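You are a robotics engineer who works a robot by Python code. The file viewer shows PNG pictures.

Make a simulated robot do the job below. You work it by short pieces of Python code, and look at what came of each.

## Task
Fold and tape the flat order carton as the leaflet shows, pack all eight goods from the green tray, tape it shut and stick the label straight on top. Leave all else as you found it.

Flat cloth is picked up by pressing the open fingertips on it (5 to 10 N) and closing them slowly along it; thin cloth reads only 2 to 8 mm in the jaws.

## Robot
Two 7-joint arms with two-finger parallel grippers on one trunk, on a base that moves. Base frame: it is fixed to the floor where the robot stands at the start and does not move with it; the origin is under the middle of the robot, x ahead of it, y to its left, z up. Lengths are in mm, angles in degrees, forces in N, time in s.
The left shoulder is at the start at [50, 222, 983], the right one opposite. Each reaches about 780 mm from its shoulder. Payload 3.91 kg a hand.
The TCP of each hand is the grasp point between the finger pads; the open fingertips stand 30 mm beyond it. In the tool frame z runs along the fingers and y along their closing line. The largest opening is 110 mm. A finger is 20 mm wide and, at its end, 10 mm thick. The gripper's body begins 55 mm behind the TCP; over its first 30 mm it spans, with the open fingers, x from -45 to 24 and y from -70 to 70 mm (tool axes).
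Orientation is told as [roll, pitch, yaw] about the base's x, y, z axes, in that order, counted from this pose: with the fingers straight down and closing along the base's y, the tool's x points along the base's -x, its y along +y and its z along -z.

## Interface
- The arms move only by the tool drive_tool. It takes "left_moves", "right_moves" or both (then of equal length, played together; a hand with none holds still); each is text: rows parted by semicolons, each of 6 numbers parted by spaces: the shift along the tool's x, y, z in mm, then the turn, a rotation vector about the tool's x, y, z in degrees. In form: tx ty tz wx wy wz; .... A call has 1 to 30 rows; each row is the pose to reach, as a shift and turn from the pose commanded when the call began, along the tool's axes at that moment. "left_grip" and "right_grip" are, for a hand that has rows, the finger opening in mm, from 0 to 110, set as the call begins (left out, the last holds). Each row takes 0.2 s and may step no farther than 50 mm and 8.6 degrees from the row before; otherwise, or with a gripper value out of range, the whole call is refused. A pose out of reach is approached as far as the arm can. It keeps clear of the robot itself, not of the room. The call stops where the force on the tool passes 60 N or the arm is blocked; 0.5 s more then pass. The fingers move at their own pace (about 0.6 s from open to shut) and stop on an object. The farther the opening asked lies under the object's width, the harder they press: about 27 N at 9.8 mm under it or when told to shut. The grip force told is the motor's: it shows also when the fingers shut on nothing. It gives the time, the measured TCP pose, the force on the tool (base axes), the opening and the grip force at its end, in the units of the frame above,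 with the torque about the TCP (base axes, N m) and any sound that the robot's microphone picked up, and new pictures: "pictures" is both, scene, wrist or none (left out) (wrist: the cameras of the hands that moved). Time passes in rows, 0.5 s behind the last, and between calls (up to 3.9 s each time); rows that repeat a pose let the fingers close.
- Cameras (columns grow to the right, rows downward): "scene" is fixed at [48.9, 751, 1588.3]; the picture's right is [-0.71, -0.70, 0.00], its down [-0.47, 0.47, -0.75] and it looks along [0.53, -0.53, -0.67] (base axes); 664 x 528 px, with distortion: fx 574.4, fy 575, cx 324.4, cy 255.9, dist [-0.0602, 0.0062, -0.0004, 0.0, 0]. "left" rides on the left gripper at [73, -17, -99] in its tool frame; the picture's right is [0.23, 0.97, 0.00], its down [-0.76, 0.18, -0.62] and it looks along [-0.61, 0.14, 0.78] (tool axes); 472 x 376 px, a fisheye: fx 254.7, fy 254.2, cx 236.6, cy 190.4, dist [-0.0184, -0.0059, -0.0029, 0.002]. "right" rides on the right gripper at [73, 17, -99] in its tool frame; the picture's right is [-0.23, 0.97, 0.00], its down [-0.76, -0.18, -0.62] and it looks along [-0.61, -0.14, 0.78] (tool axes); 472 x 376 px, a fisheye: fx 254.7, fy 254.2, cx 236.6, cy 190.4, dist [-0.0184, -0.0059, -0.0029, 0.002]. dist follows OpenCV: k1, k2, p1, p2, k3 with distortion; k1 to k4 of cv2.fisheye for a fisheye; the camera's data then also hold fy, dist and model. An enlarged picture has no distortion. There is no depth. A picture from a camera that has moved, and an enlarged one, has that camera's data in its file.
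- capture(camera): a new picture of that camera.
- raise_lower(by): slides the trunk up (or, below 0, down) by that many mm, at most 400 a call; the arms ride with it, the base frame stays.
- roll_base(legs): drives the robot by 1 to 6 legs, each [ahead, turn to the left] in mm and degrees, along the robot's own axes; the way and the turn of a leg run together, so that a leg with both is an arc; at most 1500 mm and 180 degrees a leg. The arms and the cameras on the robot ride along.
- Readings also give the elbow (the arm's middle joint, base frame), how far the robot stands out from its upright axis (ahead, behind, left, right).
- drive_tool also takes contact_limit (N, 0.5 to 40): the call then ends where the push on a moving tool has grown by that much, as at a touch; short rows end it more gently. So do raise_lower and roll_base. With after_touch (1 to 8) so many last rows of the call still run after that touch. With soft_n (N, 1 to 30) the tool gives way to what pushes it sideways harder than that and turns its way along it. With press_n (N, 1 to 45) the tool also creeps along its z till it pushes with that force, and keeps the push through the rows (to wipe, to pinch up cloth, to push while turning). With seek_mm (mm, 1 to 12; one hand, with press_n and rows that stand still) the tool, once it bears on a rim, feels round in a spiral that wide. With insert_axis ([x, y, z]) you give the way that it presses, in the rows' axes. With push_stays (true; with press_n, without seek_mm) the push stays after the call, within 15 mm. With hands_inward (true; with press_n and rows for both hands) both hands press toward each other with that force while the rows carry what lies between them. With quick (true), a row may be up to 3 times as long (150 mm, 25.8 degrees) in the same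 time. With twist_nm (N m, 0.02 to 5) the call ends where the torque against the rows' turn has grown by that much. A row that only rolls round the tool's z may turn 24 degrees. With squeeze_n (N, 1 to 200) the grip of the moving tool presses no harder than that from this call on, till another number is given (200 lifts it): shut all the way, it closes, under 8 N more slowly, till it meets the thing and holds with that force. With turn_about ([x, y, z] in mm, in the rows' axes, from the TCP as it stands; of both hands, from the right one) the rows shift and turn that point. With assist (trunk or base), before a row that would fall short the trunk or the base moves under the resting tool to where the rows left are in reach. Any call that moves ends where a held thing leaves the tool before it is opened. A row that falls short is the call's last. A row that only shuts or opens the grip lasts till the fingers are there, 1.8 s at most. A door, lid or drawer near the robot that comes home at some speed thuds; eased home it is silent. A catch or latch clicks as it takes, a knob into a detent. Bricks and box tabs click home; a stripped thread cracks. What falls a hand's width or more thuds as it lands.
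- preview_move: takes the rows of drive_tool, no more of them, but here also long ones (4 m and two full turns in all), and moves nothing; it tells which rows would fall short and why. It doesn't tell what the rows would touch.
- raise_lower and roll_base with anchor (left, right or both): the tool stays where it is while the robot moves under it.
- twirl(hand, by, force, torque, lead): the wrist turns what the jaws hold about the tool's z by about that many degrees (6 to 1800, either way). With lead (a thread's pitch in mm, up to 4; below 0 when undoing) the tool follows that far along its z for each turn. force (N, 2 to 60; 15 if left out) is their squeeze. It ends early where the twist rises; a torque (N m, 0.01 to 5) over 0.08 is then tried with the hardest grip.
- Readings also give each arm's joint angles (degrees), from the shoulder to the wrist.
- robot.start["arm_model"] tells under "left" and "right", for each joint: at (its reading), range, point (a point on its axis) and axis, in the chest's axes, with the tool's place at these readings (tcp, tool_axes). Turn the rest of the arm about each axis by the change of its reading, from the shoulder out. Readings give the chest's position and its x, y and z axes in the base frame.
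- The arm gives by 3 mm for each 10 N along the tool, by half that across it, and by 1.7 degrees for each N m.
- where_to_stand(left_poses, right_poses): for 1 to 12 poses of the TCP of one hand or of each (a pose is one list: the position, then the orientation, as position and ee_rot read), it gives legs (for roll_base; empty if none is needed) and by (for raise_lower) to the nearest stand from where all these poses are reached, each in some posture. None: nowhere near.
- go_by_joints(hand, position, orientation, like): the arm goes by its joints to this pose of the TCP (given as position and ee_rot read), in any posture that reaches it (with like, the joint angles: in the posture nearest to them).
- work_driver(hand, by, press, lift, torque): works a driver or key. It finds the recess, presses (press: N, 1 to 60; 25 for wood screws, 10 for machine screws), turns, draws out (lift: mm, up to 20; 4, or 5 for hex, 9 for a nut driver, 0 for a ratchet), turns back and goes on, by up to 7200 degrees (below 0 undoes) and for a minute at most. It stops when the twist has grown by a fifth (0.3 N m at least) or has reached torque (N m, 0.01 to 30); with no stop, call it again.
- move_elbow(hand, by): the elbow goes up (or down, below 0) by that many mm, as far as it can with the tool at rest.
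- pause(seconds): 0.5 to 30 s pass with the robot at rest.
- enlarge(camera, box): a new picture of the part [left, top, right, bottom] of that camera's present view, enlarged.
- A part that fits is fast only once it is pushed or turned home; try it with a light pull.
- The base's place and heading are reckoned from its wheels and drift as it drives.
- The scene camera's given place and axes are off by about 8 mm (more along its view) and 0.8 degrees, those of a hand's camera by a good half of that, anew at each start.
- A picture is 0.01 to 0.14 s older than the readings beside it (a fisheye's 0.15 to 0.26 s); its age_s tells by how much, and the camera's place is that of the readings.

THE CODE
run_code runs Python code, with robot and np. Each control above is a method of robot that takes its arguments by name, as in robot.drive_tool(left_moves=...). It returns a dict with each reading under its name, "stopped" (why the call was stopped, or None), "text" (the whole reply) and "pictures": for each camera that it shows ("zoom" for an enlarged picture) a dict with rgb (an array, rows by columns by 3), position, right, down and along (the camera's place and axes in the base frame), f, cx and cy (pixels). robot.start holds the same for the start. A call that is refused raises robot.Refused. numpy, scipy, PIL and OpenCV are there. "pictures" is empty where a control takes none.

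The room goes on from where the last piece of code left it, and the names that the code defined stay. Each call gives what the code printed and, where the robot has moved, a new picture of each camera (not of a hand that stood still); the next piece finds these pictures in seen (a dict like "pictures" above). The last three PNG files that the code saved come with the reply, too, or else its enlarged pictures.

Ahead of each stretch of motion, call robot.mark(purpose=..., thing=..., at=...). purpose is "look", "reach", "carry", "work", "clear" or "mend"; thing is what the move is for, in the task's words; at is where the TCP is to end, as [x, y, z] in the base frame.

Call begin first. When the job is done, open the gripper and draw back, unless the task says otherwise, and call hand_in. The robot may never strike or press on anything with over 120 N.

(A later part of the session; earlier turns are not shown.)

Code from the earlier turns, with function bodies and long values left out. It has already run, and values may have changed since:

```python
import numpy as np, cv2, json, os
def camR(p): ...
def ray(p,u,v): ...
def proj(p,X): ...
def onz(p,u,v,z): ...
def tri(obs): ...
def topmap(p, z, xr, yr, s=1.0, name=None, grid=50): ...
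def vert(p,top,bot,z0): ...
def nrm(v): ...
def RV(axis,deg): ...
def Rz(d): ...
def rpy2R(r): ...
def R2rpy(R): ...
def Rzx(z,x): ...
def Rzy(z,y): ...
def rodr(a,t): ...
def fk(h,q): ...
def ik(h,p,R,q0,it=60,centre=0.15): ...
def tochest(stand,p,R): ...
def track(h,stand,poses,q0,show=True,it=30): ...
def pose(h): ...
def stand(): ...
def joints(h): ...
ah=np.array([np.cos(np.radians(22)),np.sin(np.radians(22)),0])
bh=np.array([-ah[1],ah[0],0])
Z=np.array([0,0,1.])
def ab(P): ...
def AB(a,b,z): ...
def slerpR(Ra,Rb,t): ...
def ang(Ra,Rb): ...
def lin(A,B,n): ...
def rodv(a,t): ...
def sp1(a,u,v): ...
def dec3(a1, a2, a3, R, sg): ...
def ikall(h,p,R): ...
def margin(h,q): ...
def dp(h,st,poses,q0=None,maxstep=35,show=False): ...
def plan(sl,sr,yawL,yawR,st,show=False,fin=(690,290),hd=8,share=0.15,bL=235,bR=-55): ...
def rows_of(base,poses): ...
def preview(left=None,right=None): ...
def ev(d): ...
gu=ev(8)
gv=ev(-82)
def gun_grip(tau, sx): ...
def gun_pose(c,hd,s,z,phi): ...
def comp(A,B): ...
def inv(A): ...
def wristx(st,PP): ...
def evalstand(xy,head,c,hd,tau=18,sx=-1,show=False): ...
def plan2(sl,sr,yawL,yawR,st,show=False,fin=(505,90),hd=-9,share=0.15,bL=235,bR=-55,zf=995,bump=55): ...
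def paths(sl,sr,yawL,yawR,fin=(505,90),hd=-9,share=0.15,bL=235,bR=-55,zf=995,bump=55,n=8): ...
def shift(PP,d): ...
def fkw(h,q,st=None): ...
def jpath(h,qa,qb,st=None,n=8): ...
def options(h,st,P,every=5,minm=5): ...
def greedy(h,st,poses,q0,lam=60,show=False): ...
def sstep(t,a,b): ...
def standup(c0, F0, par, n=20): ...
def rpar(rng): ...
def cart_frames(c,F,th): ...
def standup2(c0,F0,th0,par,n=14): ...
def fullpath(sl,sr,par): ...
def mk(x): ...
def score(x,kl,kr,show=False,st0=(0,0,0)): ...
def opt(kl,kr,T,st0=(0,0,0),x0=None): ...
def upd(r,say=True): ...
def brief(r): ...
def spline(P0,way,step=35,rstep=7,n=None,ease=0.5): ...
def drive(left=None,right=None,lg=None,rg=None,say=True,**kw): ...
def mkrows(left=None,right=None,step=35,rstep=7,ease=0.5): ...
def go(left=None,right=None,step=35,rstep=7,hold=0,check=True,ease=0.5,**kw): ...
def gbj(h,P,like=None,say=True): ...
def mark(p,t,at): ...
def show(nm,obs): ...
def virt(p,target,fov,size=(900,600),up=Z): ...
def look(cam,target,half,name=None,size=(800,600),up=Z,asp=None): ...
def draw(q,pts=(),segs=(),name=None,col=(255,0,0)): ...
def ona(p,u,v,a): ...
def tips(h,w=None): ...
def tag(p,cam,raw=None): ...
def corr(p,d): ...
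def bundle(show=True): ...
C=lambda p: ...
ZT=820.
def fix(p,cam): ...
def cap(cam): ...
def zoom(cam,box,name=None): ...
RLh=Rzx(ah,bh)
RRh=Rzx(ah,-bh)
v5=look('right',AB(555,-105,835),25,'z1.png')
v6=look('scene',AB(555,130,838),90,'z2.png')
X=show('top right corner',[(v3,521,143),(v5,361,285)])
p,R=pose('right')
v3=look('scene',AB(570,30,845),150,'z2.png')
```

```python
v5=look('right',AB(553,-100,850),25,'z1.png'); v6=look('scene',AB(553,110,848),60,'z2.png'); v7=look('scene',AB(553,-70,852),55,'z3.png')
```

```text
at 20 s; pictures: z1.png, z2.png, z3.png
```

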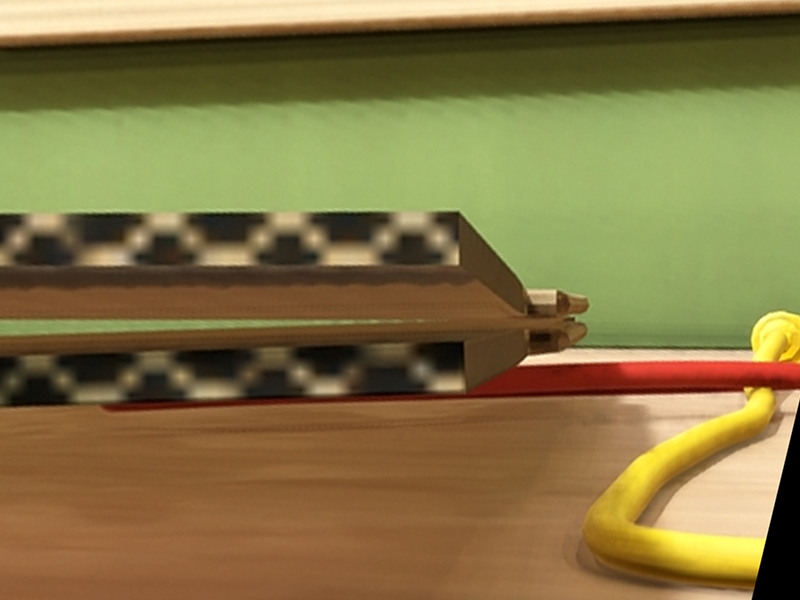

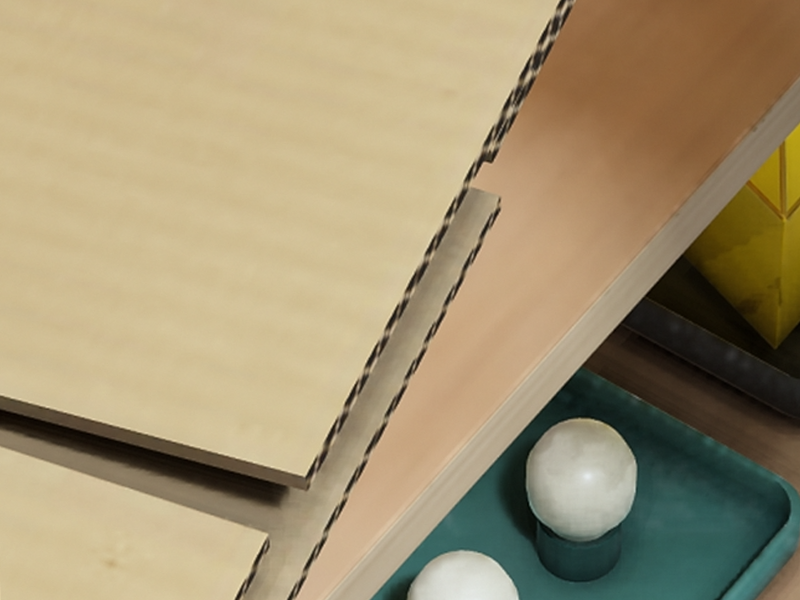

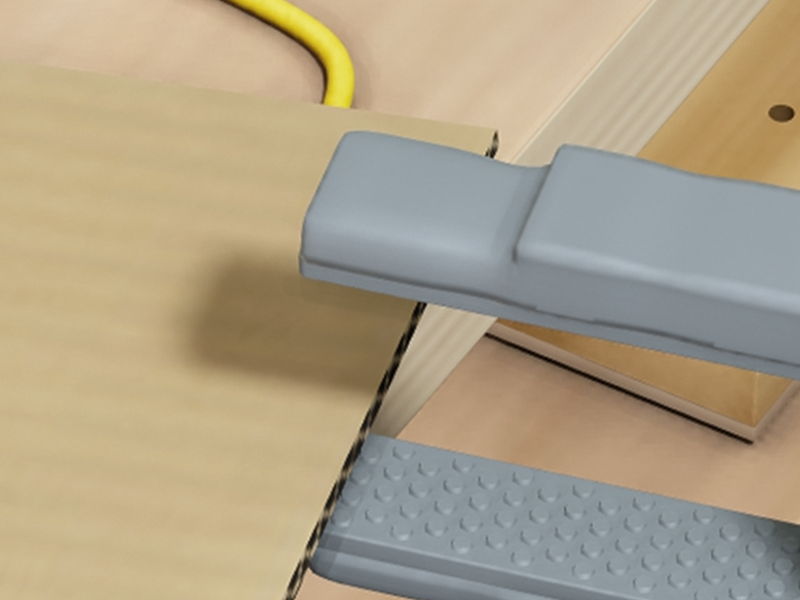

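```python
X=show('top right corner',[(v7,497,129),(v5,459,212)])
print('edge at finger',[ab(onz(v7,*uv,853.5)) for uv in [(418,303),(355,440),(286,598)]])
print('tip pred',[np.round(proj(v7,X_)[0]) for X_ in tips('right')],[ab(t) for t in tips('right')])
print('pad side edge', [ab(onz(v7,*uv,850.2)) for uv in [(318,535),(600,590)]], 'upper tip corner',ab(onz(v7,299,272,894.4)))
o,d=ray(v5,465,342); print('bottom short corner',ab(o+d*(ab(X)[1]-o@bh)/(d@bh)))
for uv,z in [((305,474),854),((500,197),838),((268,534),842),((495,150),843)]: print(ab(onz(v6,*uv,z)))
```

```text
top right corner [548.16 109.35 855.45] ab [ 549.21 -103.96  855.45] [0.0, 0.0]
edge at finger [array([549.99, -68.62, 853.5 ]), array([550.23, -40.34, 853.5 ]), array([550.03,  -9.14, 853.5 ])]
tip pred [array([343., 434.]), array([298., 534.]), array([340., 193.]), array([294., 293.])] [array([553.19, -44.3 , 850.11]), array([553.15, -24.3 , 850.08]), array([553.34, -44.22, 894.31]), array([553.31, -24.22, 894.28])]
pad side edge [array([550.56, -24.75, 850.2 ]), array([511.71, -25.88, 850.2 ])] upper tip corner [553.84 -28.   894.4 ]
bottom short corner [ 554.66 -103.96  847.31]
[551.61 150.33 854.  ]
[549.56  77.38 838.  ]
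[556.1  154.04 842.  ]
[552.25  72.81 843.  ]
at 20 s; pictures: none, as the robot has not moved
```

```python
p,R=pose('right')
mark('work','carton bottom flap (upper layer)',p+AB(1,55,7))
go(right=[(p+AB(0.8,55,7),RRh)],step=10)
print(ab(pose('right')[0]))
v2=look('right',AB(552,10,853),35,'z1.png'); v6=look('scene',AB(553,50,855),70,'z2.png')
print([ab(ona(v2,u,300,551))[:] for u in (400,)])
```

```text
t 22.1 stopped: None | base [34.7, 9.4, 21.7] chest z 1181.7
  l [390.7, 487.7, 836.1] [89.9, -0.4, -68.1] F [0.3, 1.7, 0.9] T [-0.33, -0.09, 0.08] w 6.8 g 27.0 q [4, 45, -39, 89, -86, -36, 43]
  r [478.9, 214.5, 879.8] [-90.1, -0.1, 111.9] F [-0.2, -1.7, -2.9] T [-0.08, 0.05, 0.0] w 44.2 g 1.1 q [22, 5, -68, 83, -69, -66, 3]
  > right joints allow a turn about the tool's z of: [160.0, -220.0]
[524.38  19.48 879.8 ]
[array([551.  ,   9.49, 853.04])]
at 22 s; pictures: scene, right, z1.png, z2.png
```

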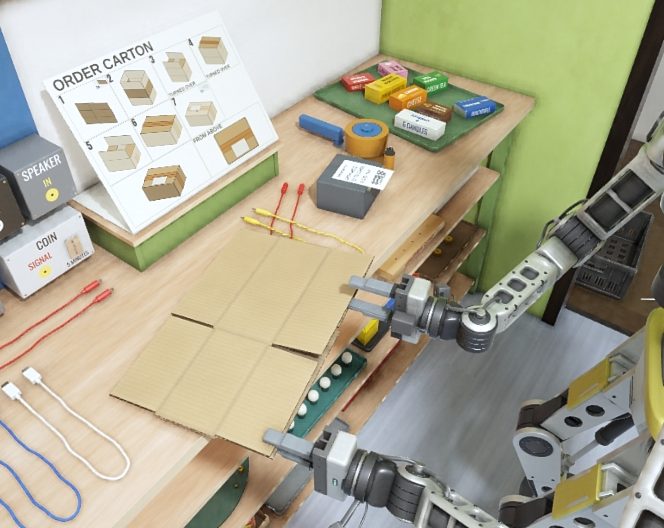

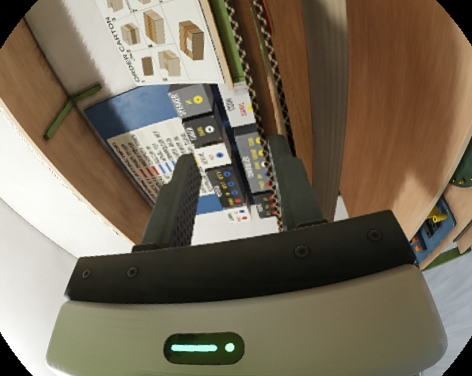

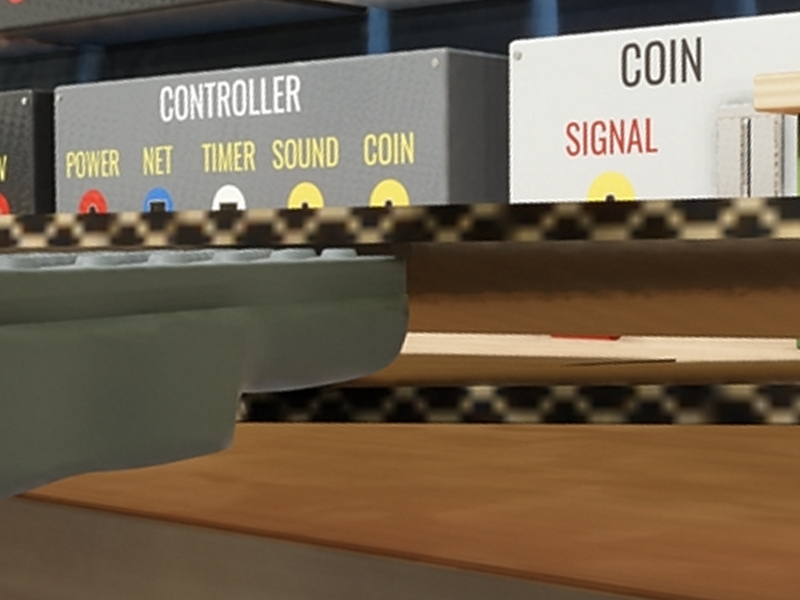

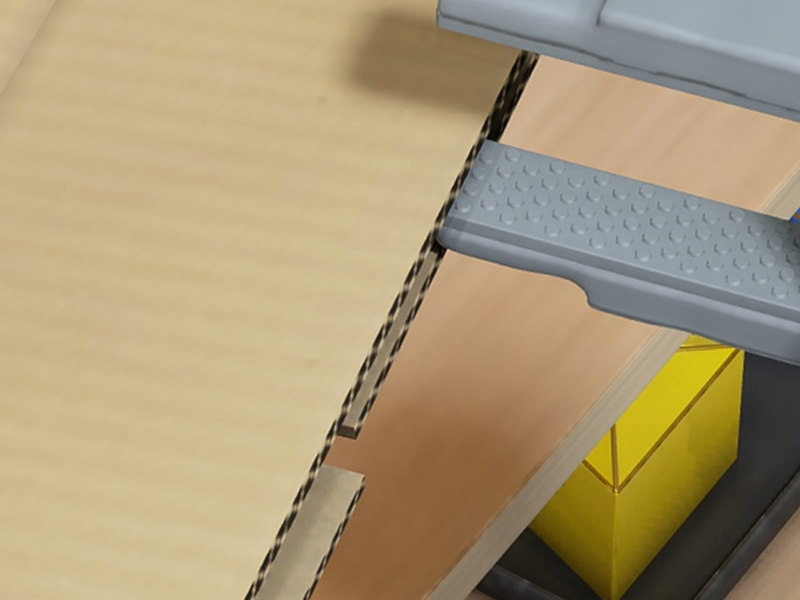

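```python
p,R=pose('right')
mark('work','carton bottom flap (upper layer)',p+AB(14,18,22))
go(right=[(p+AB(5,9,8),RRh),(p+AB(14,18,21),RRh)],step=6)
print(ab(pose('right')[0]))
v2=look('right',AB(570,20,865),55,'z1.png'); v6=look('scene',AB(590,90,855),130,'z2.png')
```

```text
t 23.8 stopped: None | base [34.7, 9.4, 21.7] chest z 1181.7
  l [391.9, 488.2, 835.9] [90.3, -0.9, -67.4] F [0.4, 3.5, 1.8] T [-0.53, -0.23, 0.5] w 7.6 g 27.0 q [4, 44, -38, 89, -86, -36, 43]
  r [485.6, 235.0, 900.0] [-90.0, 0.2, 111.9] F [-0.6, -2.4, -2.4] T [-0.14, 0.1, -0.06] w 44.4 g 1.3 q [25, 2, -67, 82, -66, -65, -1]
  > right joints allow a turn about the tool's z of: [130.0, -220.0]
[538.27  35.98 900.  ]
at 24 s; pictures: scene, right, z1.png, z2.png
```

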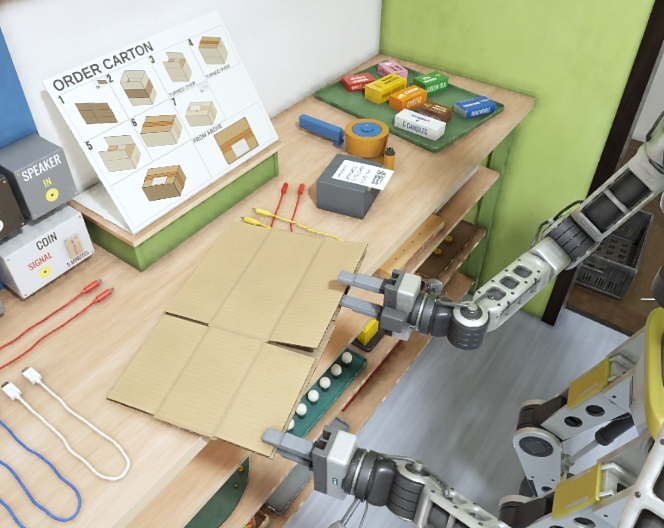

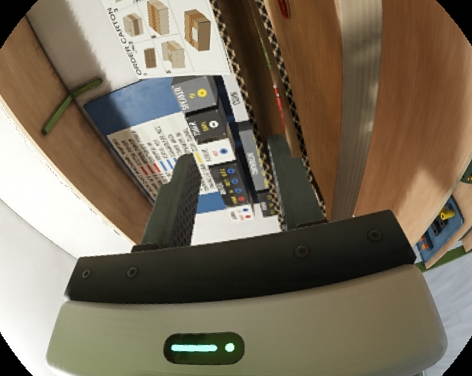

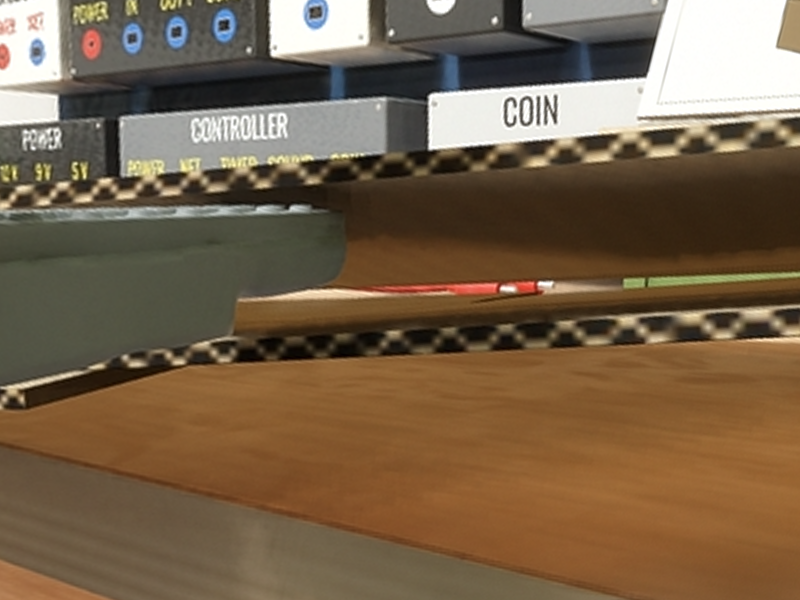

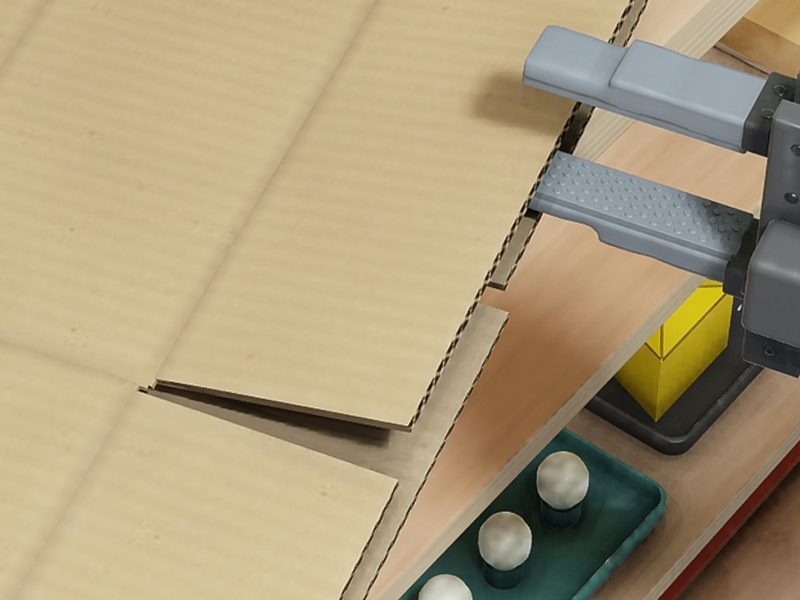

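```python
def fullpath3(yl,yr,par,bL=130,bR=-12):
    RL=Rzx(Rz(yl)@ah,bh); RR=Rzx(Rz(yr)@ah,-bh)
    Lp=[(AB(555,bL,828),RL)]; Rp=[(AB(545,bR,858),RR)]
    F0=np.c_[ah,bh,Z]; c0=AB(697,111,842); A,B,w=cart_frames(c0,F0,10); gl=comp(inv(A),Lp[-1]); gr=comp(inv(B),Rp[-1])
    for c,F,th in standup2(c0,F0,10,par,n=18):
        A,B,w=cart_frames(c,F,th); Lp.append(comp(A,gl)); Rp.append(comp(B,gr))
    return Lp,Rp
par=dict(fin=(560,270),hd=15,roll=0,ty=(0.45,1),tp=(0,0.6),tr=(0,1),to=(0.45,1),bump=(0,0,0))
st=stand()
for y in (-10,0,10,20,30):
    Lp,Rp=fullpath3(y,y,par)
    print(y,'L dp',dp('left',st,Lp,q0=joints('left'))[0],np.round(greedy('left',st,Lp,joints('left'),lam=300)[:2]),'R dp',dp('right',st,Rp,q0=joints('right'))[0],np.round(greedy('right',st,Rp,joints('right'),lam=300)[:2]))
Lp,Rp=fullpath3(0,15,par); dp('left',st,Lp,q0=joints('left'),show=True); dp('right',st,Rp,q0=joints('right'),show=True);
```

```text
-10 L dp 18 [ 4. 27.] R dp -999 [-99  99]
0 L dp 24 [ 4. 23.] R dp -999 [-99  99]
10 L dp 21 [-9. 23.] R dp -999 [-99  99]
20 L dp 15 [-18.  59.] R dp 17 [15. 26.]
30 L dp 6 [-14.  38.] R dp 31 [19. 29.]
l 0 [ 18.  27. -59.  86. -73. -52.  20.] margin 50 psi 55 elbow [ 45. 377. 924.]
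l 1 [ 29.  33. -75.  92. -59. -62.  19.] margin 52 psi 70 elbow [ 72. 416. 957.]
l 2 [ 47.  38. -92. 103. -38. -71.  16.] margin 41 psi 85 elbow [ 108.  455. 1013.]
l 3 [  71.   39. -108.  114.  -14.  -77.   18.] margin 30 psi 100 elbow [ 150.  478. 1096.]
l 4 [  87.   39. -110.  119.   12.  -75.   13.] margin 25 psi 105 elbow [ 162.  484. 1163.]
l 5 [ 92.  40. -98. 116.  38. -75.  -4.] margin 28 psi 100 elbow [ 161.  485. 1189.]
l 6 [ 105.   35. -100.  104.   65.  -73.  -15.] margin 40 psi 105 elbow [ 173.  469. 1243.]
l 7 [ 112.   28. -104.   88.   87.  -75.  -30.] margin 40 psi 110 elbow [ 191.  442. 1280.]
l 8 [ 115.   19. -108.   69.  104.  -80.  -43.] margin 35 psi 115 elbow [ 216.  406. 1297.]
l 9 [ 116.   10. -117.   51.  120.  -85.  -57.] margin 30 psi 125 elbow [ 240.  364. 1305.]
l 10 [ 115.    4. -122.   40.  128.  -91.  -70.] margin 24 psi 130 elbow [ 255.  339. 1299.]
l 11 [ 117.    6. -121.   44.  128.  -91.  -78.] margin 24 psi 130 elbow [ 249.  345. 1306.]
l 12 [ 119.    9. -121.   54.  128.  -89.  -87.] margin 26 psi 130 elbow [ 235.  360. 1318.]
l 13 [ 120.   14. -117.   61.  124.  -89.  -98.] margin 26 psi 125 elbow [ 223.  380. 1318.]
l 14 [ 121.   17. -118.   67.  124.  -87. -111.] margin 28 psi 125 elbow [ 210.  392. 1325.]
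l 15 [ 123.   20. -119.   70.  125.  -87. -124.] margin 28 psi 125 elbow [ 200.  401. 1329.]
l 16 [ 124.   21. -120.   71.  125.  -86. -136.] margin 27 psi 125 elbow [ 193.  407. 1332.]
l 17 [ 122.   23. -116.   72.  121.  -88. -143.] margin 27 psi 120 elbow [ 191.  417. 1321.]
l 18 [ 122.   24. -116.   72.  121.  -88. -146.] margin 26 psi 120 elbow [ 189.  418. 1322.]
right pose 10 out of reach 591
at 24 s; pictures: none, as the robot has not moved
```

```python
p,R=pose('right'); T0=p+R@[0,22,30]
Rg=RV(bh,15)@Rz(20)@RRh
def tip2tcp(T,R,w=22): return T-R@[0,w,30]
T1=T0+AB(16.5*np.cos(np.radians(15)),-50,-16.5*np.sin(np.radians(15))-3)
Rm=slerpR(R,Rg,0.45); Tm=T0+(T1-T0)*0.5
mark('reach','carton bottom flap (upper layer)',tip2tcp(T1,Rg))
go(right=[(tip2tcp(Tm,Rm),Rm),(tip2tcp(T1,Rg),Rg)],step=8,rstep=3.5)
p,R=pose('right'); T=p+R@[0,22,30]; print(ab(T))
v2=look('right',T,55,'z1.png'); v6=look('scene',AB(590,60,860),130,'z2.png')
```

```text
t 26.1 stopped: None | base [34.7, 9.4, 21.7] chest z 1181.7
  l [390.9, 485.5, 836.1] [90.2, -0.8, -67.9] F [2.0, -1.6, 1.9] T [-0.5, -0.22, 0.26] w 7.7 g 27.2 q [4, 45, -39, 89, -86, -36, 43]
  r [531.1, 191.7, 899.8] [-76.3, -5.1, 131.8] F [-1.9, 0.7, -3.6] T [-0.01, 0.0, 0.02] w 44.4 g 2.0 q [31, 24, -63, 99, -28, -43, -15]
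  > right joints allow a turn about the tool's z of: [120.0, -230.0]
[585.9  -10.72 871.43]
at 26 s; pictures: scene, right, z1.png, z2.png
```

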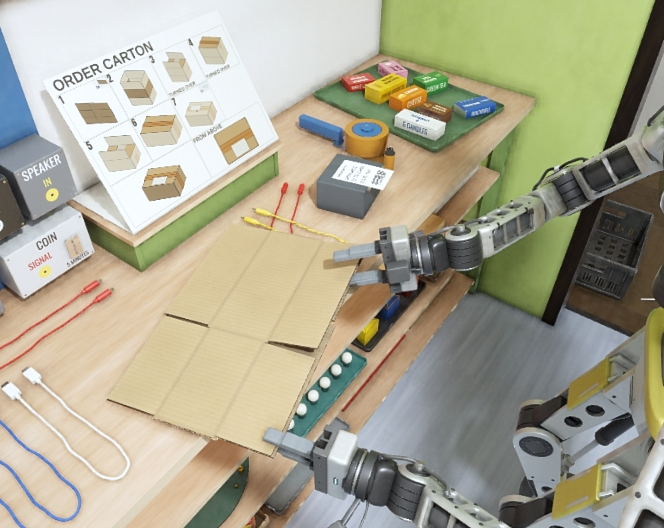

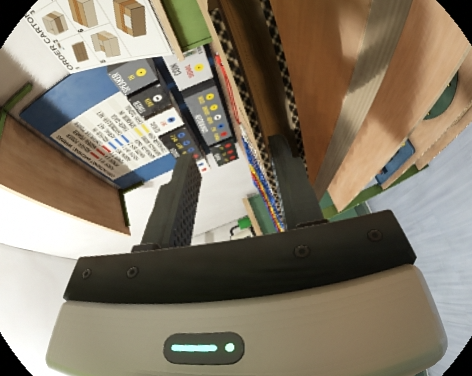

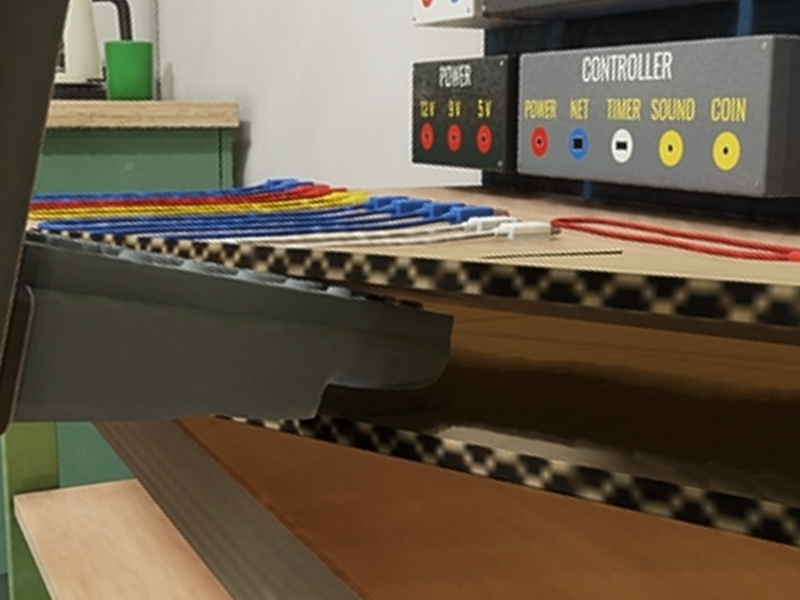

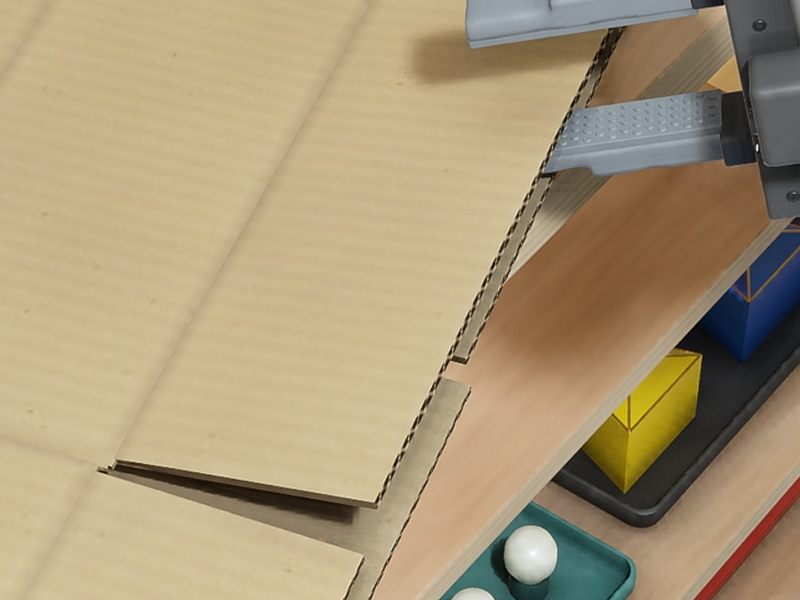

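```python
p,R=pose('right'); pg=p+R@[0,20.5,0]
mark('work','carton bottom flap (upper layer)',pg)
drive(right=[(p+R@[0,11,0],R),(pg,R),(pg,R),(pg,R)],rg=0,squeeze_n=40)
def about(P,pt,Rm,d=np.zeros(3)): return (pt+Rm@(P[0]-pt)+d,Rm@P[1])
P=pose('right'); crease=P[0]+P[1]@[0,0,30]+AB(72*np.cos(np.radians(15)),0,-72*np.sin(np.radians(15))); print(ab(crease))
dz=833-crease[2]
R1=about(P,crease,RV(bh,2),Z*dz*0.25); R2=about(P,crease,RV(bh,9),Z*dz)
mark('reach','carton bottom flap (lower layer)',AB(505,135,826))
go(left=[(AB(512,300,832),RLh),(AB(500,260,829),RLh),(AB(503,135,826),RLh)],right=[R1,R2],lg=28,step=22)
v1=look('left',AB(552,125,830),60,'z1.png'); v6=look('scene',AB(590,100,850),130,'z2.png')
```

```text
t 27.7 stopped: None | base [34.7, 9.4, 21.7] chest z 1181.7
  l [391.5, 486.6, 836.1] [90.2, -0.5, -68.3] F [0.1, 0.0, 3.1] T [-0.38, -0.2, -0.02] w 7.6 g 26.6 q [4, 45, -39, 89, -87, -36, 44]
  r [526.4, 188.1, 880.2] [-75.9, -4.4, 132.0] F [0.5, 0.4, 0.9] T [-0.46, -0.2, 0.13] w 3.2 g 26.7 q [29, 23, -63, 97, -32, -41, -13]
  > left_mean force: [0.05, 0.52, 2.99]
  > right_mean force: [-0.24, -0.86, -0.3]
  > right joints allow a turn about the tool's z of: [120.0, -230.0]
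[655.23 -12.31 854.28]
t 31.0 stopped: None | base [34.7, 9.4, 21.7] chest z 1181.7
  l [415.3, 314.4, 824.9] [89.7, 0.6, -67.7] F [0.9, 0.1, 0.3] T [0.0, 0.02, 0.0] w 28.5 g 0.1 q [1, 24, -45, 94, -84, -45, 16]
  r [530.4, 190.5, 875.2] [-68.7, -8.0, 131.1] F [0.3, 0.2, 2.1] T [0.27, -0.47, 0.09] w 3.2 g 26.8 q [34, 24, -66, 97, -18, -44, -16]
  > left joints allow a turn about the tool's z of: [190.0, -150.0]
  > right joints allow a turn about the tool's z of: [110.0, -230.0]
at 31 s; pictures: scene, right, left, z1.png, z2.png
```

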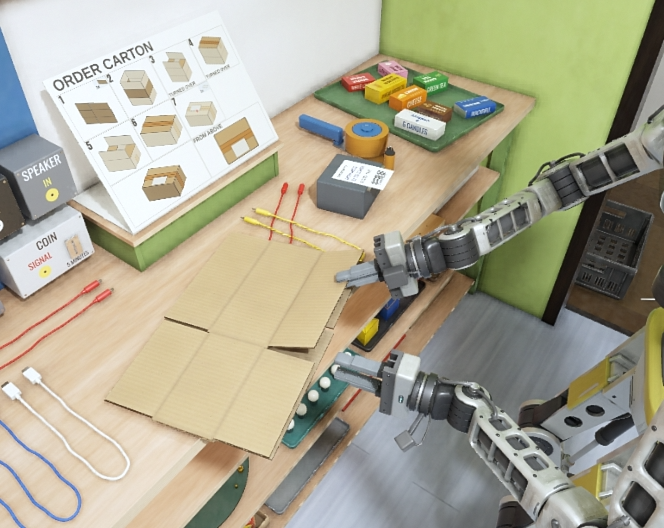

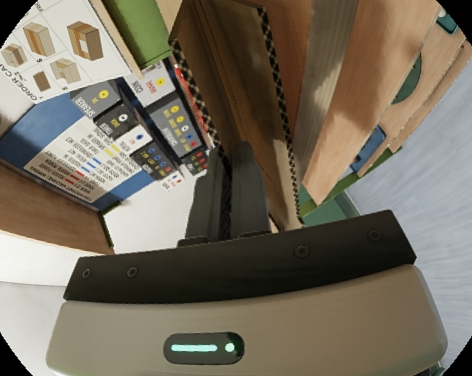

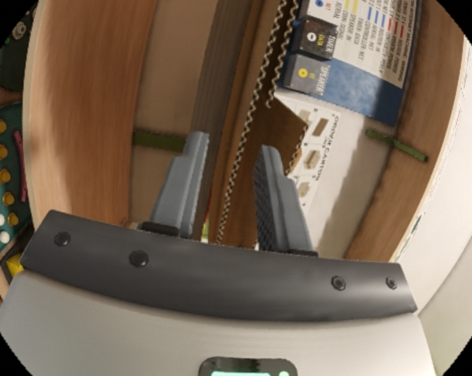

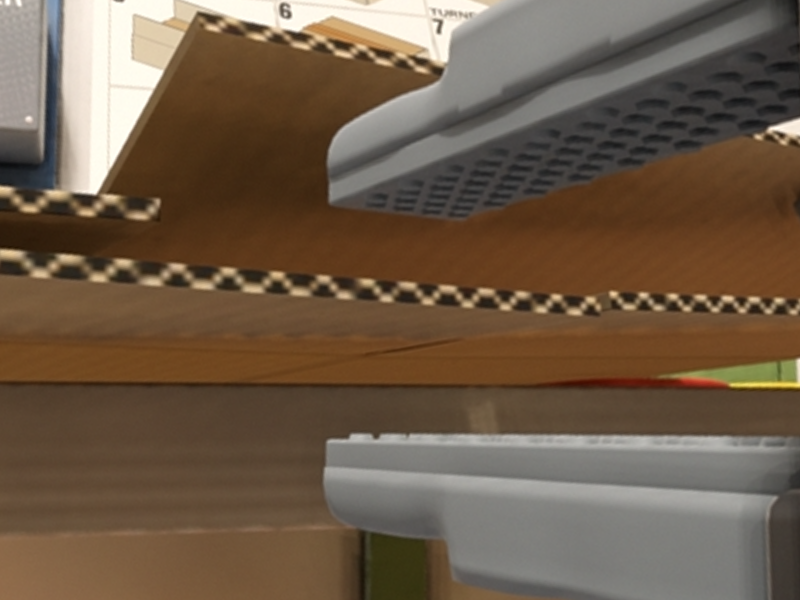

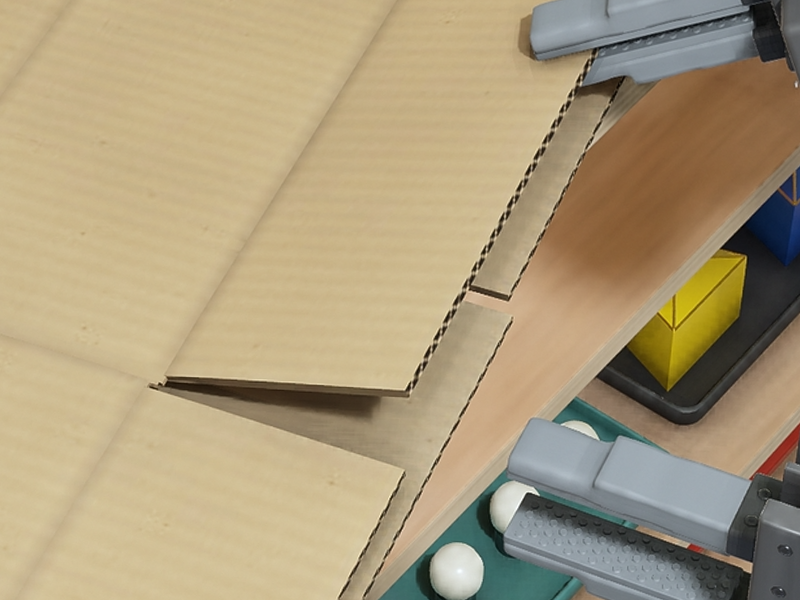

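```python
Xa=show('bottom long right corner',[(v1,599,297),(v6,512,318)])
Xb=show('top long left corner',[(v1,198,13),(v6,408,390)])
Xd=show('top short right corner',[(v1,160,198),(v6,404,469)])
print(ab(ona(v1,0,250,ab(Xa)[0]-5)),ab(onz(v6,372,598,Xa[2])))
vs=look('scene',AB(700,110,835),330,'z1.png',size=(900,750))
```

```text
bottom long right corner [488.78 283.27 833.79] ab [559.31  79.54 833.79] [0.6, 0.6]
top long left corner [466.13 352.38 873.84] ab [564.19 152.1  873.84] [1.1, 1.1]
top short right corner [461.5  357.65 844.07] ab [561.87 158.73 844.07] [0.4, 0.4]
[554.31 182.12 833.6 ] [553.19 200.36 833.79]
at 31 s; pictures: z1.png
```

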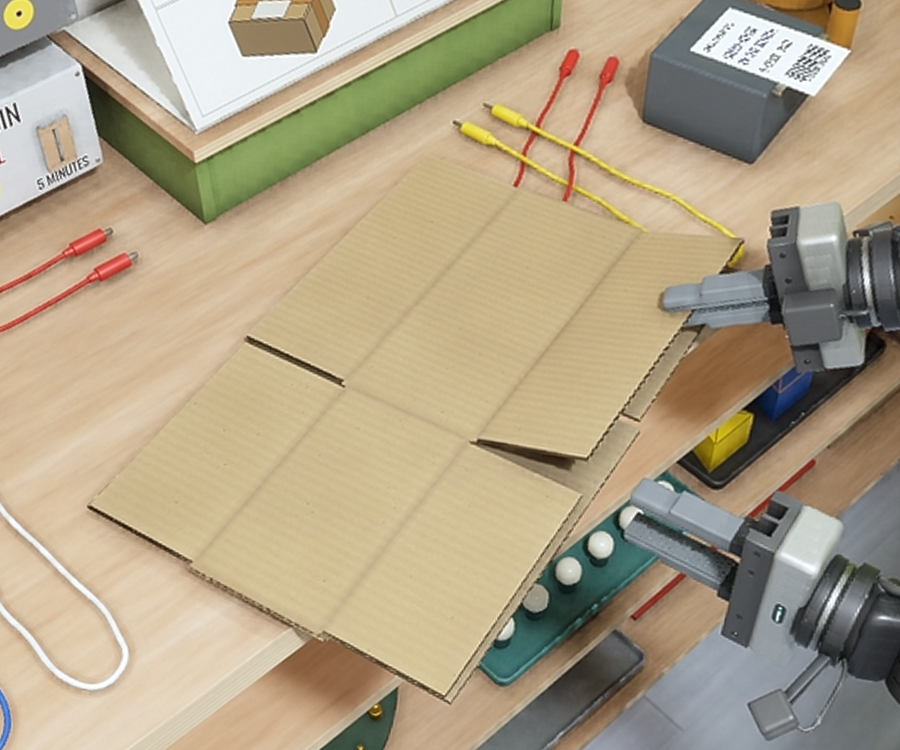

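```python
RLg=RV(bh,2.0)@RLh
mark('reach','carton bottom flap (lower layer)',AB(571,140,831.7))
go(left=[(AB(522,138,832.5),RLg),(AB(571,140,831.7),RLg)],lg=20,step=18)
drive(left=[(AB(571,140,831.5),RLg)]*2,lg=0)
v1=look('left',AB(570,150,840),70,'z1.png'); vs=look('scene',AB(620,110,845),200,'z2.png',size=(900,750))
```

```text
t 32.4 stopped: None | base [34.7, 9.4, 21.7] chest z 1181.1
  l [477.6, 343.2, 831.4] [87.9, -0.2, -68.1] F [-0.3, -0.7, -0.1] T [0.04, 0.01, -0.02] w 20.4 g 0.1 q [11, 21, -43, 85, -76, -39, 14]
  r [530.8, 190.0, 874.8] [-68.6, -8.0, 131.2] F [0.2, 1.0, 1.1] T [0.29, -0.43, 0.12] w 3.2 g 26.3 q [34, 24, -66, 97, -17, -44, -16]
  > left joints allow a turn about the tool's z of: [200.0, -160.0]
t 32.9 stopped: None | base [34.7, 9.4, 21.7] chest z 1181.1
  l [477.9, 343.5, 831.8] [87.9, -0.1, -68.1] F [1.6, -1.2, 0.2] T [0.09, 0.02, -0.01] w 3.1 g 27.3 q [11, 21, -43, 85, -76, -39, 14]
  r [530.7, 190.2, 874.9] [-68.6, -8.0, 131.1] F [-1.8, 1.0, 1.3] T [0.21, -0.47, 0.08] w 3.2 g 27.1 q [34, 24, -66, 97, -17, -44, -16]
  > left joints allow a turn about the tool's z of: [200.0, -160.0]
at 33 s; pictures: scene, left, z1.png, z2.png
```

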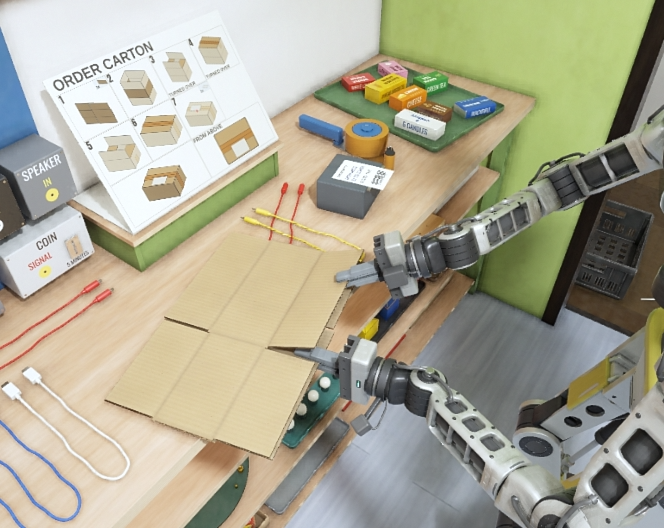

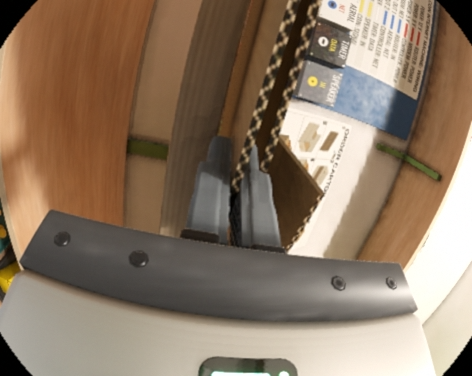

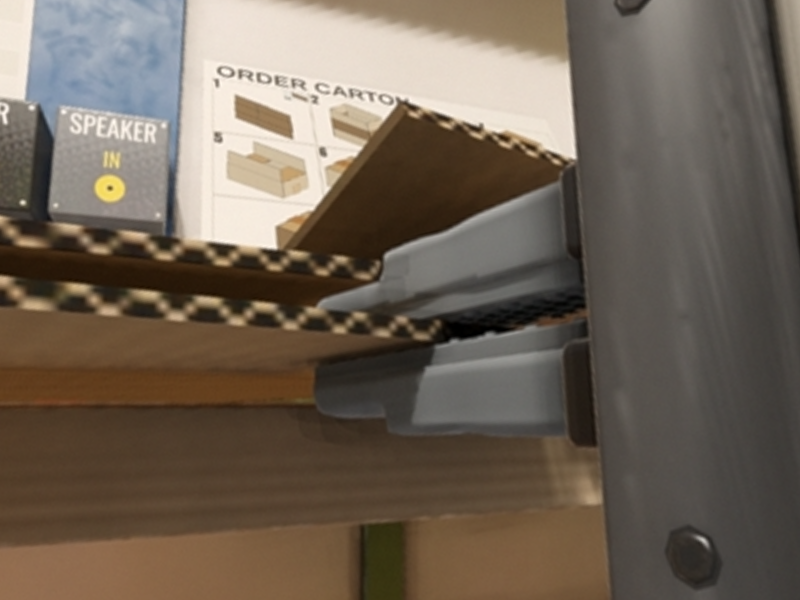

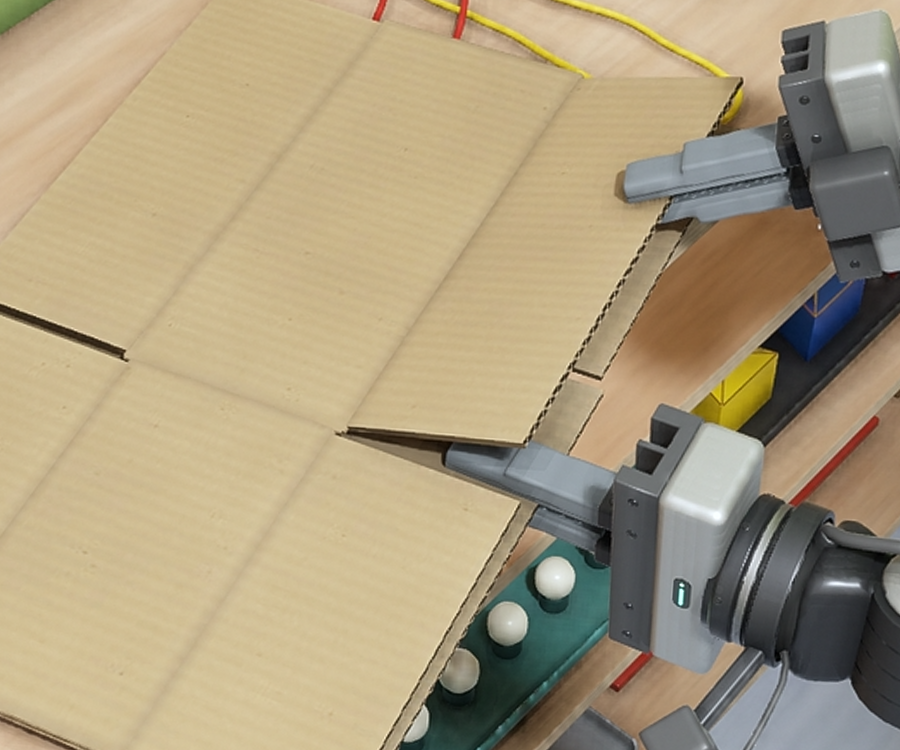

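```python
PL=pose('left'); PR=pose('right')
def onplane(p,u,v,X0,n):
    o,d=ray(p,u,v); return o+d*((X0-o)@n)/(d@n)
nR=-PR[1][:,1]; nL=PL[1][:,1]; print(ab(nR),ab(nL))
print('corner tri',ab(tri([(v1,403,102),(vs,525,440)])[0]))
Q=[onplane(vs,*uv,PR[0]+1.5*nR,nR) for uv in [(525,440),(742,76),(349,428),(583,77)]]
for q in Q: print(ab(q))
print(np.linalg.norm(Q[0]-Q[1]),np.linalg.norm(Q[0]-Q[2]),np.linalg.norm(Q[1]-Q[3]))
Qb=[onplane(vs,*uv,PL[0]+1.5*nL,nL) for uv in [(602,395),(392,745)]]
for q in Qb: print(ab(q))
print('wall top far crease',[ab(onz(vs,*uv,834)) for uv in [(125,352),(382,21)]])
```

```text
[ 0.39 -0.    0.92] [0.04 0.   1.  ]
corner tri [564.65 151.42 874.75]
[563.05 151.97 877.21]
[ 572.09 -104.24  872.57]
[646.02 155.55 842.38]
[ 655.69 -104.69  837.46]
256.4160569162785 90.05937133476074 90.68167667161758
[558.65  80.51 833.88]
[555.63 282.93 833.65]
wall top far crease [array([761.96, 157.65, 834.  ]), array([769.3 , -99.38, 834.  ])]
at 33 s; pictures: none, as the robot has not moved
```

```python
gun_o=np.array([748.,-172,ZT+29])
def evalstand(xy,head,c,hd,tau=18,sx=-1,show=False,zsB=1210):
    out={}; g=gun_grip(tau,sx); G=(gun_o,np.c_[gu,gv,-Z])
    for nm,zt,zs in (('B',1028,zsB),):
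        st=(*xy,head,zs)
        path=[(-145,zt-50,90),(-145,zt,88),(-133,zt+12,75),(-60,zt+12,60),(40,zt+12,50),(133,zt+12,40),(145,zt,30),(145,zt-50,28),(145,zt-50,50)]
        PP=[comp(gun_pose(c,hd,*q),g) for q in path]
        pick=comp(G,g); up=(pick[0]+Z*150,pick[1]); mid=(PP[0][0]+Z*60,PP[0][1])
        out['tape']=(dp('right',st,PP,show=show)[0],wristx(st,PP))
        out['pick']=dp('right',st,[pick,up],show=show)[0]
        e=ev(hd); n=ev(hd+90); Cc=np.array([*c,zt]); zl=nrm(-Z*0.87-n*0.35+e*0.35)
        Rl=Rzx(zl,n)
        out['hold']=dp('left',st,[(Cc+e*a+n*b-30*zl,Rl) for a,b in ((0,0),(0,60),(-60,60))],show=show)[0]
        hp=comp(gun_pose(c,hd,*path[-2]),(np.array([295,34.5,0]),np.eye(3))); out['handle']=np.round(tochest(st,*hp)[0]).tolist()
    return out
for hd in (0,8,20):
  for xy,head in [((232,78),35),((232,78),45),((232,78),55),((200,120),35),((200,120),45),((250,120),35),((250,120),45)]:
    print(hd,xy,head,evalstand(xy,head,(672,400),hd))
```

```text
0 (232, 78) 35 {'tape': (19, 245), 'pick': 43, 'hold': 48, 'handle': [226.0, 235.0, -63.0]}
0 (232, 78) 45 {'tape': (11, 241), 'pick': 38, 'hold': 30, 'handle': [264.0, 192.0, -63.0]}
0 (232, 78) 55 {'tape': (3, 229), 'pick': 29, 'hold': -999, 'handle': [293.0, 143.0, -63.0]}
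0 (200, 120) 35 {'tape': (12, 247), 'pick': 41, 'hold': 39, 'handle': [228.0, 182.0, -63.0]}
0 (200, 120) 45 {'tape': (4, 234), 'pick': 47, 'hold': 21, 'handle': [256.0, 139.0, -63.0]}
0 (250, 120) 35 {'tape': (9, 206), 'pick': 50, 'hold': 49, 'handle': [187.0, 211.0, -63.0]}
0 (250, 120) 45 {'tape': (2, 198), 'pick': 38, 'hold': 33, 'handle': [221.0, 175.0, -63.0]}
8 (232, 78) 35 {'tape': (14, 250), 'pick': 43, 'hold': 49, 'handle': [198.0, 188.0, -63.0]}
8 (232, 78) 45 {'tape': (7, 238), 'pick': 38, 'hold': 33, 'handle': [228.0, 151.0, -63.0]}
8 (232, 78) 55 {'tape': (-1, 220), 'pick': 29, 'hold': 14, 'handle': [251.0, 109.0, -63.0]}
8 (200, 120) 35 {'tape': (-999, 252), 'pick': 41, 'hold': 40, 'handle': [200.0, 135.0, -63.0]}
8 (200, 120) 45 {'tape': (0, 231), 'pick': 47, 'hold': 24, 'handle': [221.0, 99.0, -63.0]}
8 (250, 120) 35 {'tape': (5, 211), 'pick': 50, 'hold': 42, 'handle': [159.0, 164.0, -63.0]}
8 (250, 120) 45 {'tape': (-2, 196), 'pick': 38, 'hold': 35, 'handle': [186.0, 134.0, -63.0]}
20 (232, 78) 35 {'tape': (-999, 268), 'pick': 43, 'hold': 42, 'handle': [169.0, 112.0, -63.0]}
20 (232, 78) 45 {'tape': (-999, 246), 'pick': 38, 'hold': 34, 'handle': [186.0, 81.0, -63.0]}
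20 (232, 78) 55 {'tape': (-5, 216), 'pick': 29, 'hold': 18, 'handle': [197.0, 48.0, -63.0]}
20 (200, 120) 35 {'tape': (-999, 270), 'pick': 41, 'hold': 41, 'handle': [171.0, 59.0, -63.0]}
20 (200, 120) 45 {'tape': (-999, 239), 'pick': 47, 'hold': 26, 'handle': [179.0, 29.0, -63.0]}
20 (250, 120) 35 {'tape': (-999, 229), 'pick': 50, 'hold': 33, 'handle': [130.0, 88.0, -63.0]}
20 (250, 120) 45 {'tape': (-999, 203), 'pick': 38, 'hold': 35, 'handle': [144.0, 64.0, -63.0]}
at 33 s; pictures: none, as the robot has not moved
```

```python
W_=183.; TK=3.5
a2=ev(23.7); l2=ev(113.7)
F00=RV(l2,2.0)@np.c_[a2,l2,Z]                 # tube axis, long wall, up
HB0=AB(646.2,210.0,828.8); th0=1.4
def hinge_frames(c,F,th):
    t,l,s=F.T; w=W_*(np.cos(np.radians(th))*l-np.sin(np.radians(th))*s)-TK*s
    h=c-55*t
    return (h+w/2,F),(h-w/2,F)
A_,B_=hinge_frames(np.zeros(3),F00,th0); c00=HB0-A_[0]; A_,B_=hinge_frames(c00,F00,th0); print(ab(c00),ab(A_[0]),ab(B_[0]))
gL=comp(inv(A_),PL); gR=comp(inv(B_),PR); print(gL[0],gR[0])
def hands(c,F,th,bendR=0,bendL=0):
    A,B=hinge_frames(c,F,th)
    return comp(comp(A,(np.zeros(3),RV([0,1,0],bendL))),gL),comp(comp(B,(np.zeros(3),RV([0,1,0],bendR))),gR)
def lowest(F,th):
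    t,l,s=F.T; w=W_*(np.cos(np.radians(th))*l-np.sin(np.radians(th))*s)-TK*s
    return 147*abs(t[2])+130*abs(l[2])+abs(w[2])/2+1.5
def cpath(par,ts):
    out=[]; fin=np.array(par['fin']); yaw=par['hd']-113.7+par['roll']
    for t in ts:
        F=Rz(yaw*sstep(t,*par['ty']))@RV(l2,88*sstep(t,*par['tp']))@RV(F00[:,0],par['roll']*sstep(t,*par['tr']))@F00
        th=th0+(par['thf']-th0)*sstep(t,*par['to'])
        c=c00+(np.r_[fin,c00[2]]-c00)*sstep(t,0,1)+np.array(par['bump'])*np.sin(np.pi*t)
        c[2]=max(c[2],ZT+lowest(F,th)+min(20,2+t*150))
        out.append((c,F,th,-5*sstep(t,0,0.15)))
    return out
def hpaths(par,n=28,t0=0,t1=1):
    H=[hands(*q) for q in cpath(par,t0+(t1-t0)*np.arange(1,n+1)/n)]; return [h[0] for h in H],[h[1] for h in H]
st=stand(); fin=np.array(st[:2])+(Rz(st[2])@[529,134,0])[:2]; print(fin)
for par in [dict(fin=fin,hd=7,roll=0,ty=(0.35,1),tp=(0.05,0.7),tr=(0,1),to=(0,1),thf=90,bump=(0,0,0)),
            dict(fin=fin,hd=7,roll=50,ty=(0.4,1),tp=(0.1,0.9),tr=(0,0.8),to=(0,1),thf=90,bump=(0,0,0)),
            dict(fin=fin,hd=7,roll=80,ty=(0.4,1),tp=(0.2,1),tr=(0,0.9),to=(0,0.9),thf=90,bump=(20,0,0)),
            dict(fin=fin,hd=7,roll=0,ty=(0.5,1),tp=(0.05,0.6),tr=(0,1),to=(0,1),thf=90,bump=(0,-60,0))]:
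    Lp,Rp=hpaths(par)
    print(dp('left',st,Lp,q0=joints('left'))[0],dp('right',st,Rp,q0=joints('right'))[0],preview(Lp,Rp)['text'])
```

```text
[703.99 120.2  830.86] [646.2 210.  828.8] [651.91  27.14 836.77]
[-76.54 -68.3    0.33] [-91.31 -46.95  34.97]
[479.37 328.2 ]
17 -999 right hand would fall short: row 14, 15, 16, 17 (row 14: the arm is stretched; short by 3.0 mm and 4.0 degrees; another posture of the arm reaches the last pose; with assist the robot looks for a place from which the rows are in reach)
14 26 every row is in reach
10 19 every row is in reach
17 -999 right hand would fall short: row 12, 13, 14, 15, 16, 17, 18, 19 (row 12: the arm is stretched; short by 7.0 mm and 2.0 degrees; another posture of the arm reaches the last pose; with assist the robot looks for a place from which the rows are in reach)
at 33 s; pictures: scene
```

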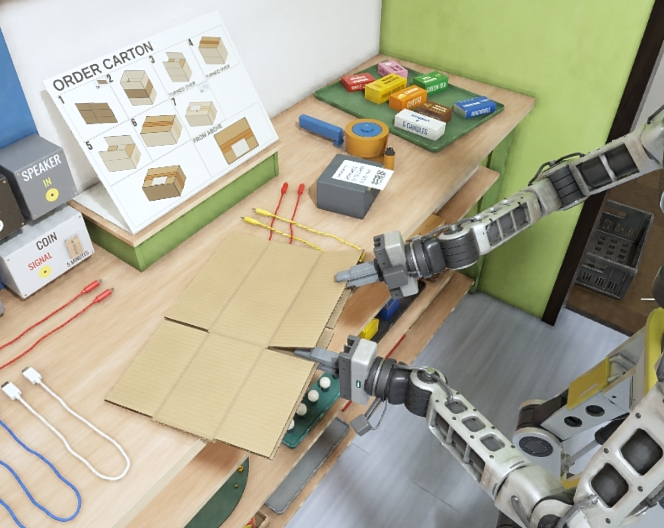

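```python
def drive(left=None,right=None,lg=None,rg=None,say=True,bl=None,br=None,**kw):
    if left is not None and right is not None:
        n=max(len(left),len(right)); left=list(left)+[left[-1]]*(n-len(left)); right=list(right)+[right[-1]]*(n-len(right))
    if left is not None: kw['left_moves']=rows_of(bl or pose('left'),left)
    if right is not None: kw['right_moves']=rows_of(br or pose('right'),right)
    if lg is not None: kw['left_grip']=lg
    if rg is not None: kw['right_grip']=rg
    return upd(robot.drive_tool(**kw),say)
def cpath(par,ts):
    out=[]; fin=np.array(par['fin']); yaw=par['hd']-113.7+par['roll']
    for t in ts:
        F=Rz(yaw*sstep(t,*par['ty']))@RV(l2,88*sstep(t,*par['tp']))@RV(F00[:,0],par['roll']*sstep(t,*par['tr']))@F00
        th=th0+(par['thf']-th0)*t
        c=c00+(np.r_[fin,c00[2]]-c00)*sstep(t,0,1)+np.array(par['bump'])*np.sin(np.pi*t)
        c[2]=max(c[2],ZT+lowest(F,th)+min(20,2+t*150))
        out.append((c,F,th,-5*sstep(t,0,0.15)))
    return out
par=dict(fin=fin,hd=7,roll=50,ty=(0.4,1),tp=(0.1,0.9),tr=(0,0.8),to=(0,1),thf=90,bump=(0,0,0))
Lp,Rp=hpaths(par); print(preview(Lp,Rp)['text'])
A=hands(c00,F00,th0,0); B=hands(c00,F00,th0,-5); print('bend check: right TCP moves',ab(B[1][0]-A[1][0]))
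Lp,Rp=hpaths(par,10,0,0.25)
mark('work','open the carton into a tube',Rp[-1][0])
drive(Lp+Lp[-1:],Rp+Rp[-1:]); BL,BR=Lp[-1],Rp[-1]
print(pose('left')[0]-BL[0],pose('right')[0]-BR[0])
```

```text
every row is in reach
bend check: right TCP moves [-2.98 -0.09 -7.99]
t 35.5 stopped: None | base [34.7, 9.4, 21.7] chest z 1181.1
  l [452.0, 333.8, 901.9] [79.3, 11.2, -70.6] F [-0.8, 0.4, 0.5] T [-0.2, 0.0, -0.24] w 2.8 g 27.1 q [12, 29, -44, 109, -42, -50, -29]
  r [518.6, 182.7, 973.9] [-67.6, -19.8, 128.8] F [1.5, 1.5, -2.3] T [-0.18, -0.1, 0.0] w 2.7 g 27.0 q [39, 27, -60, 113, -1, -56, -17]
  > left joints allow a turn about the tool's z of: [210.0, -110.0]
  > right joints allow a turn about the tool's z of: [110.0, -240.0]
[-2.39 -0.54 -1.08] [ 2.44  0.52 -2.66]
at 36 s; pictures: scene, right, left
```

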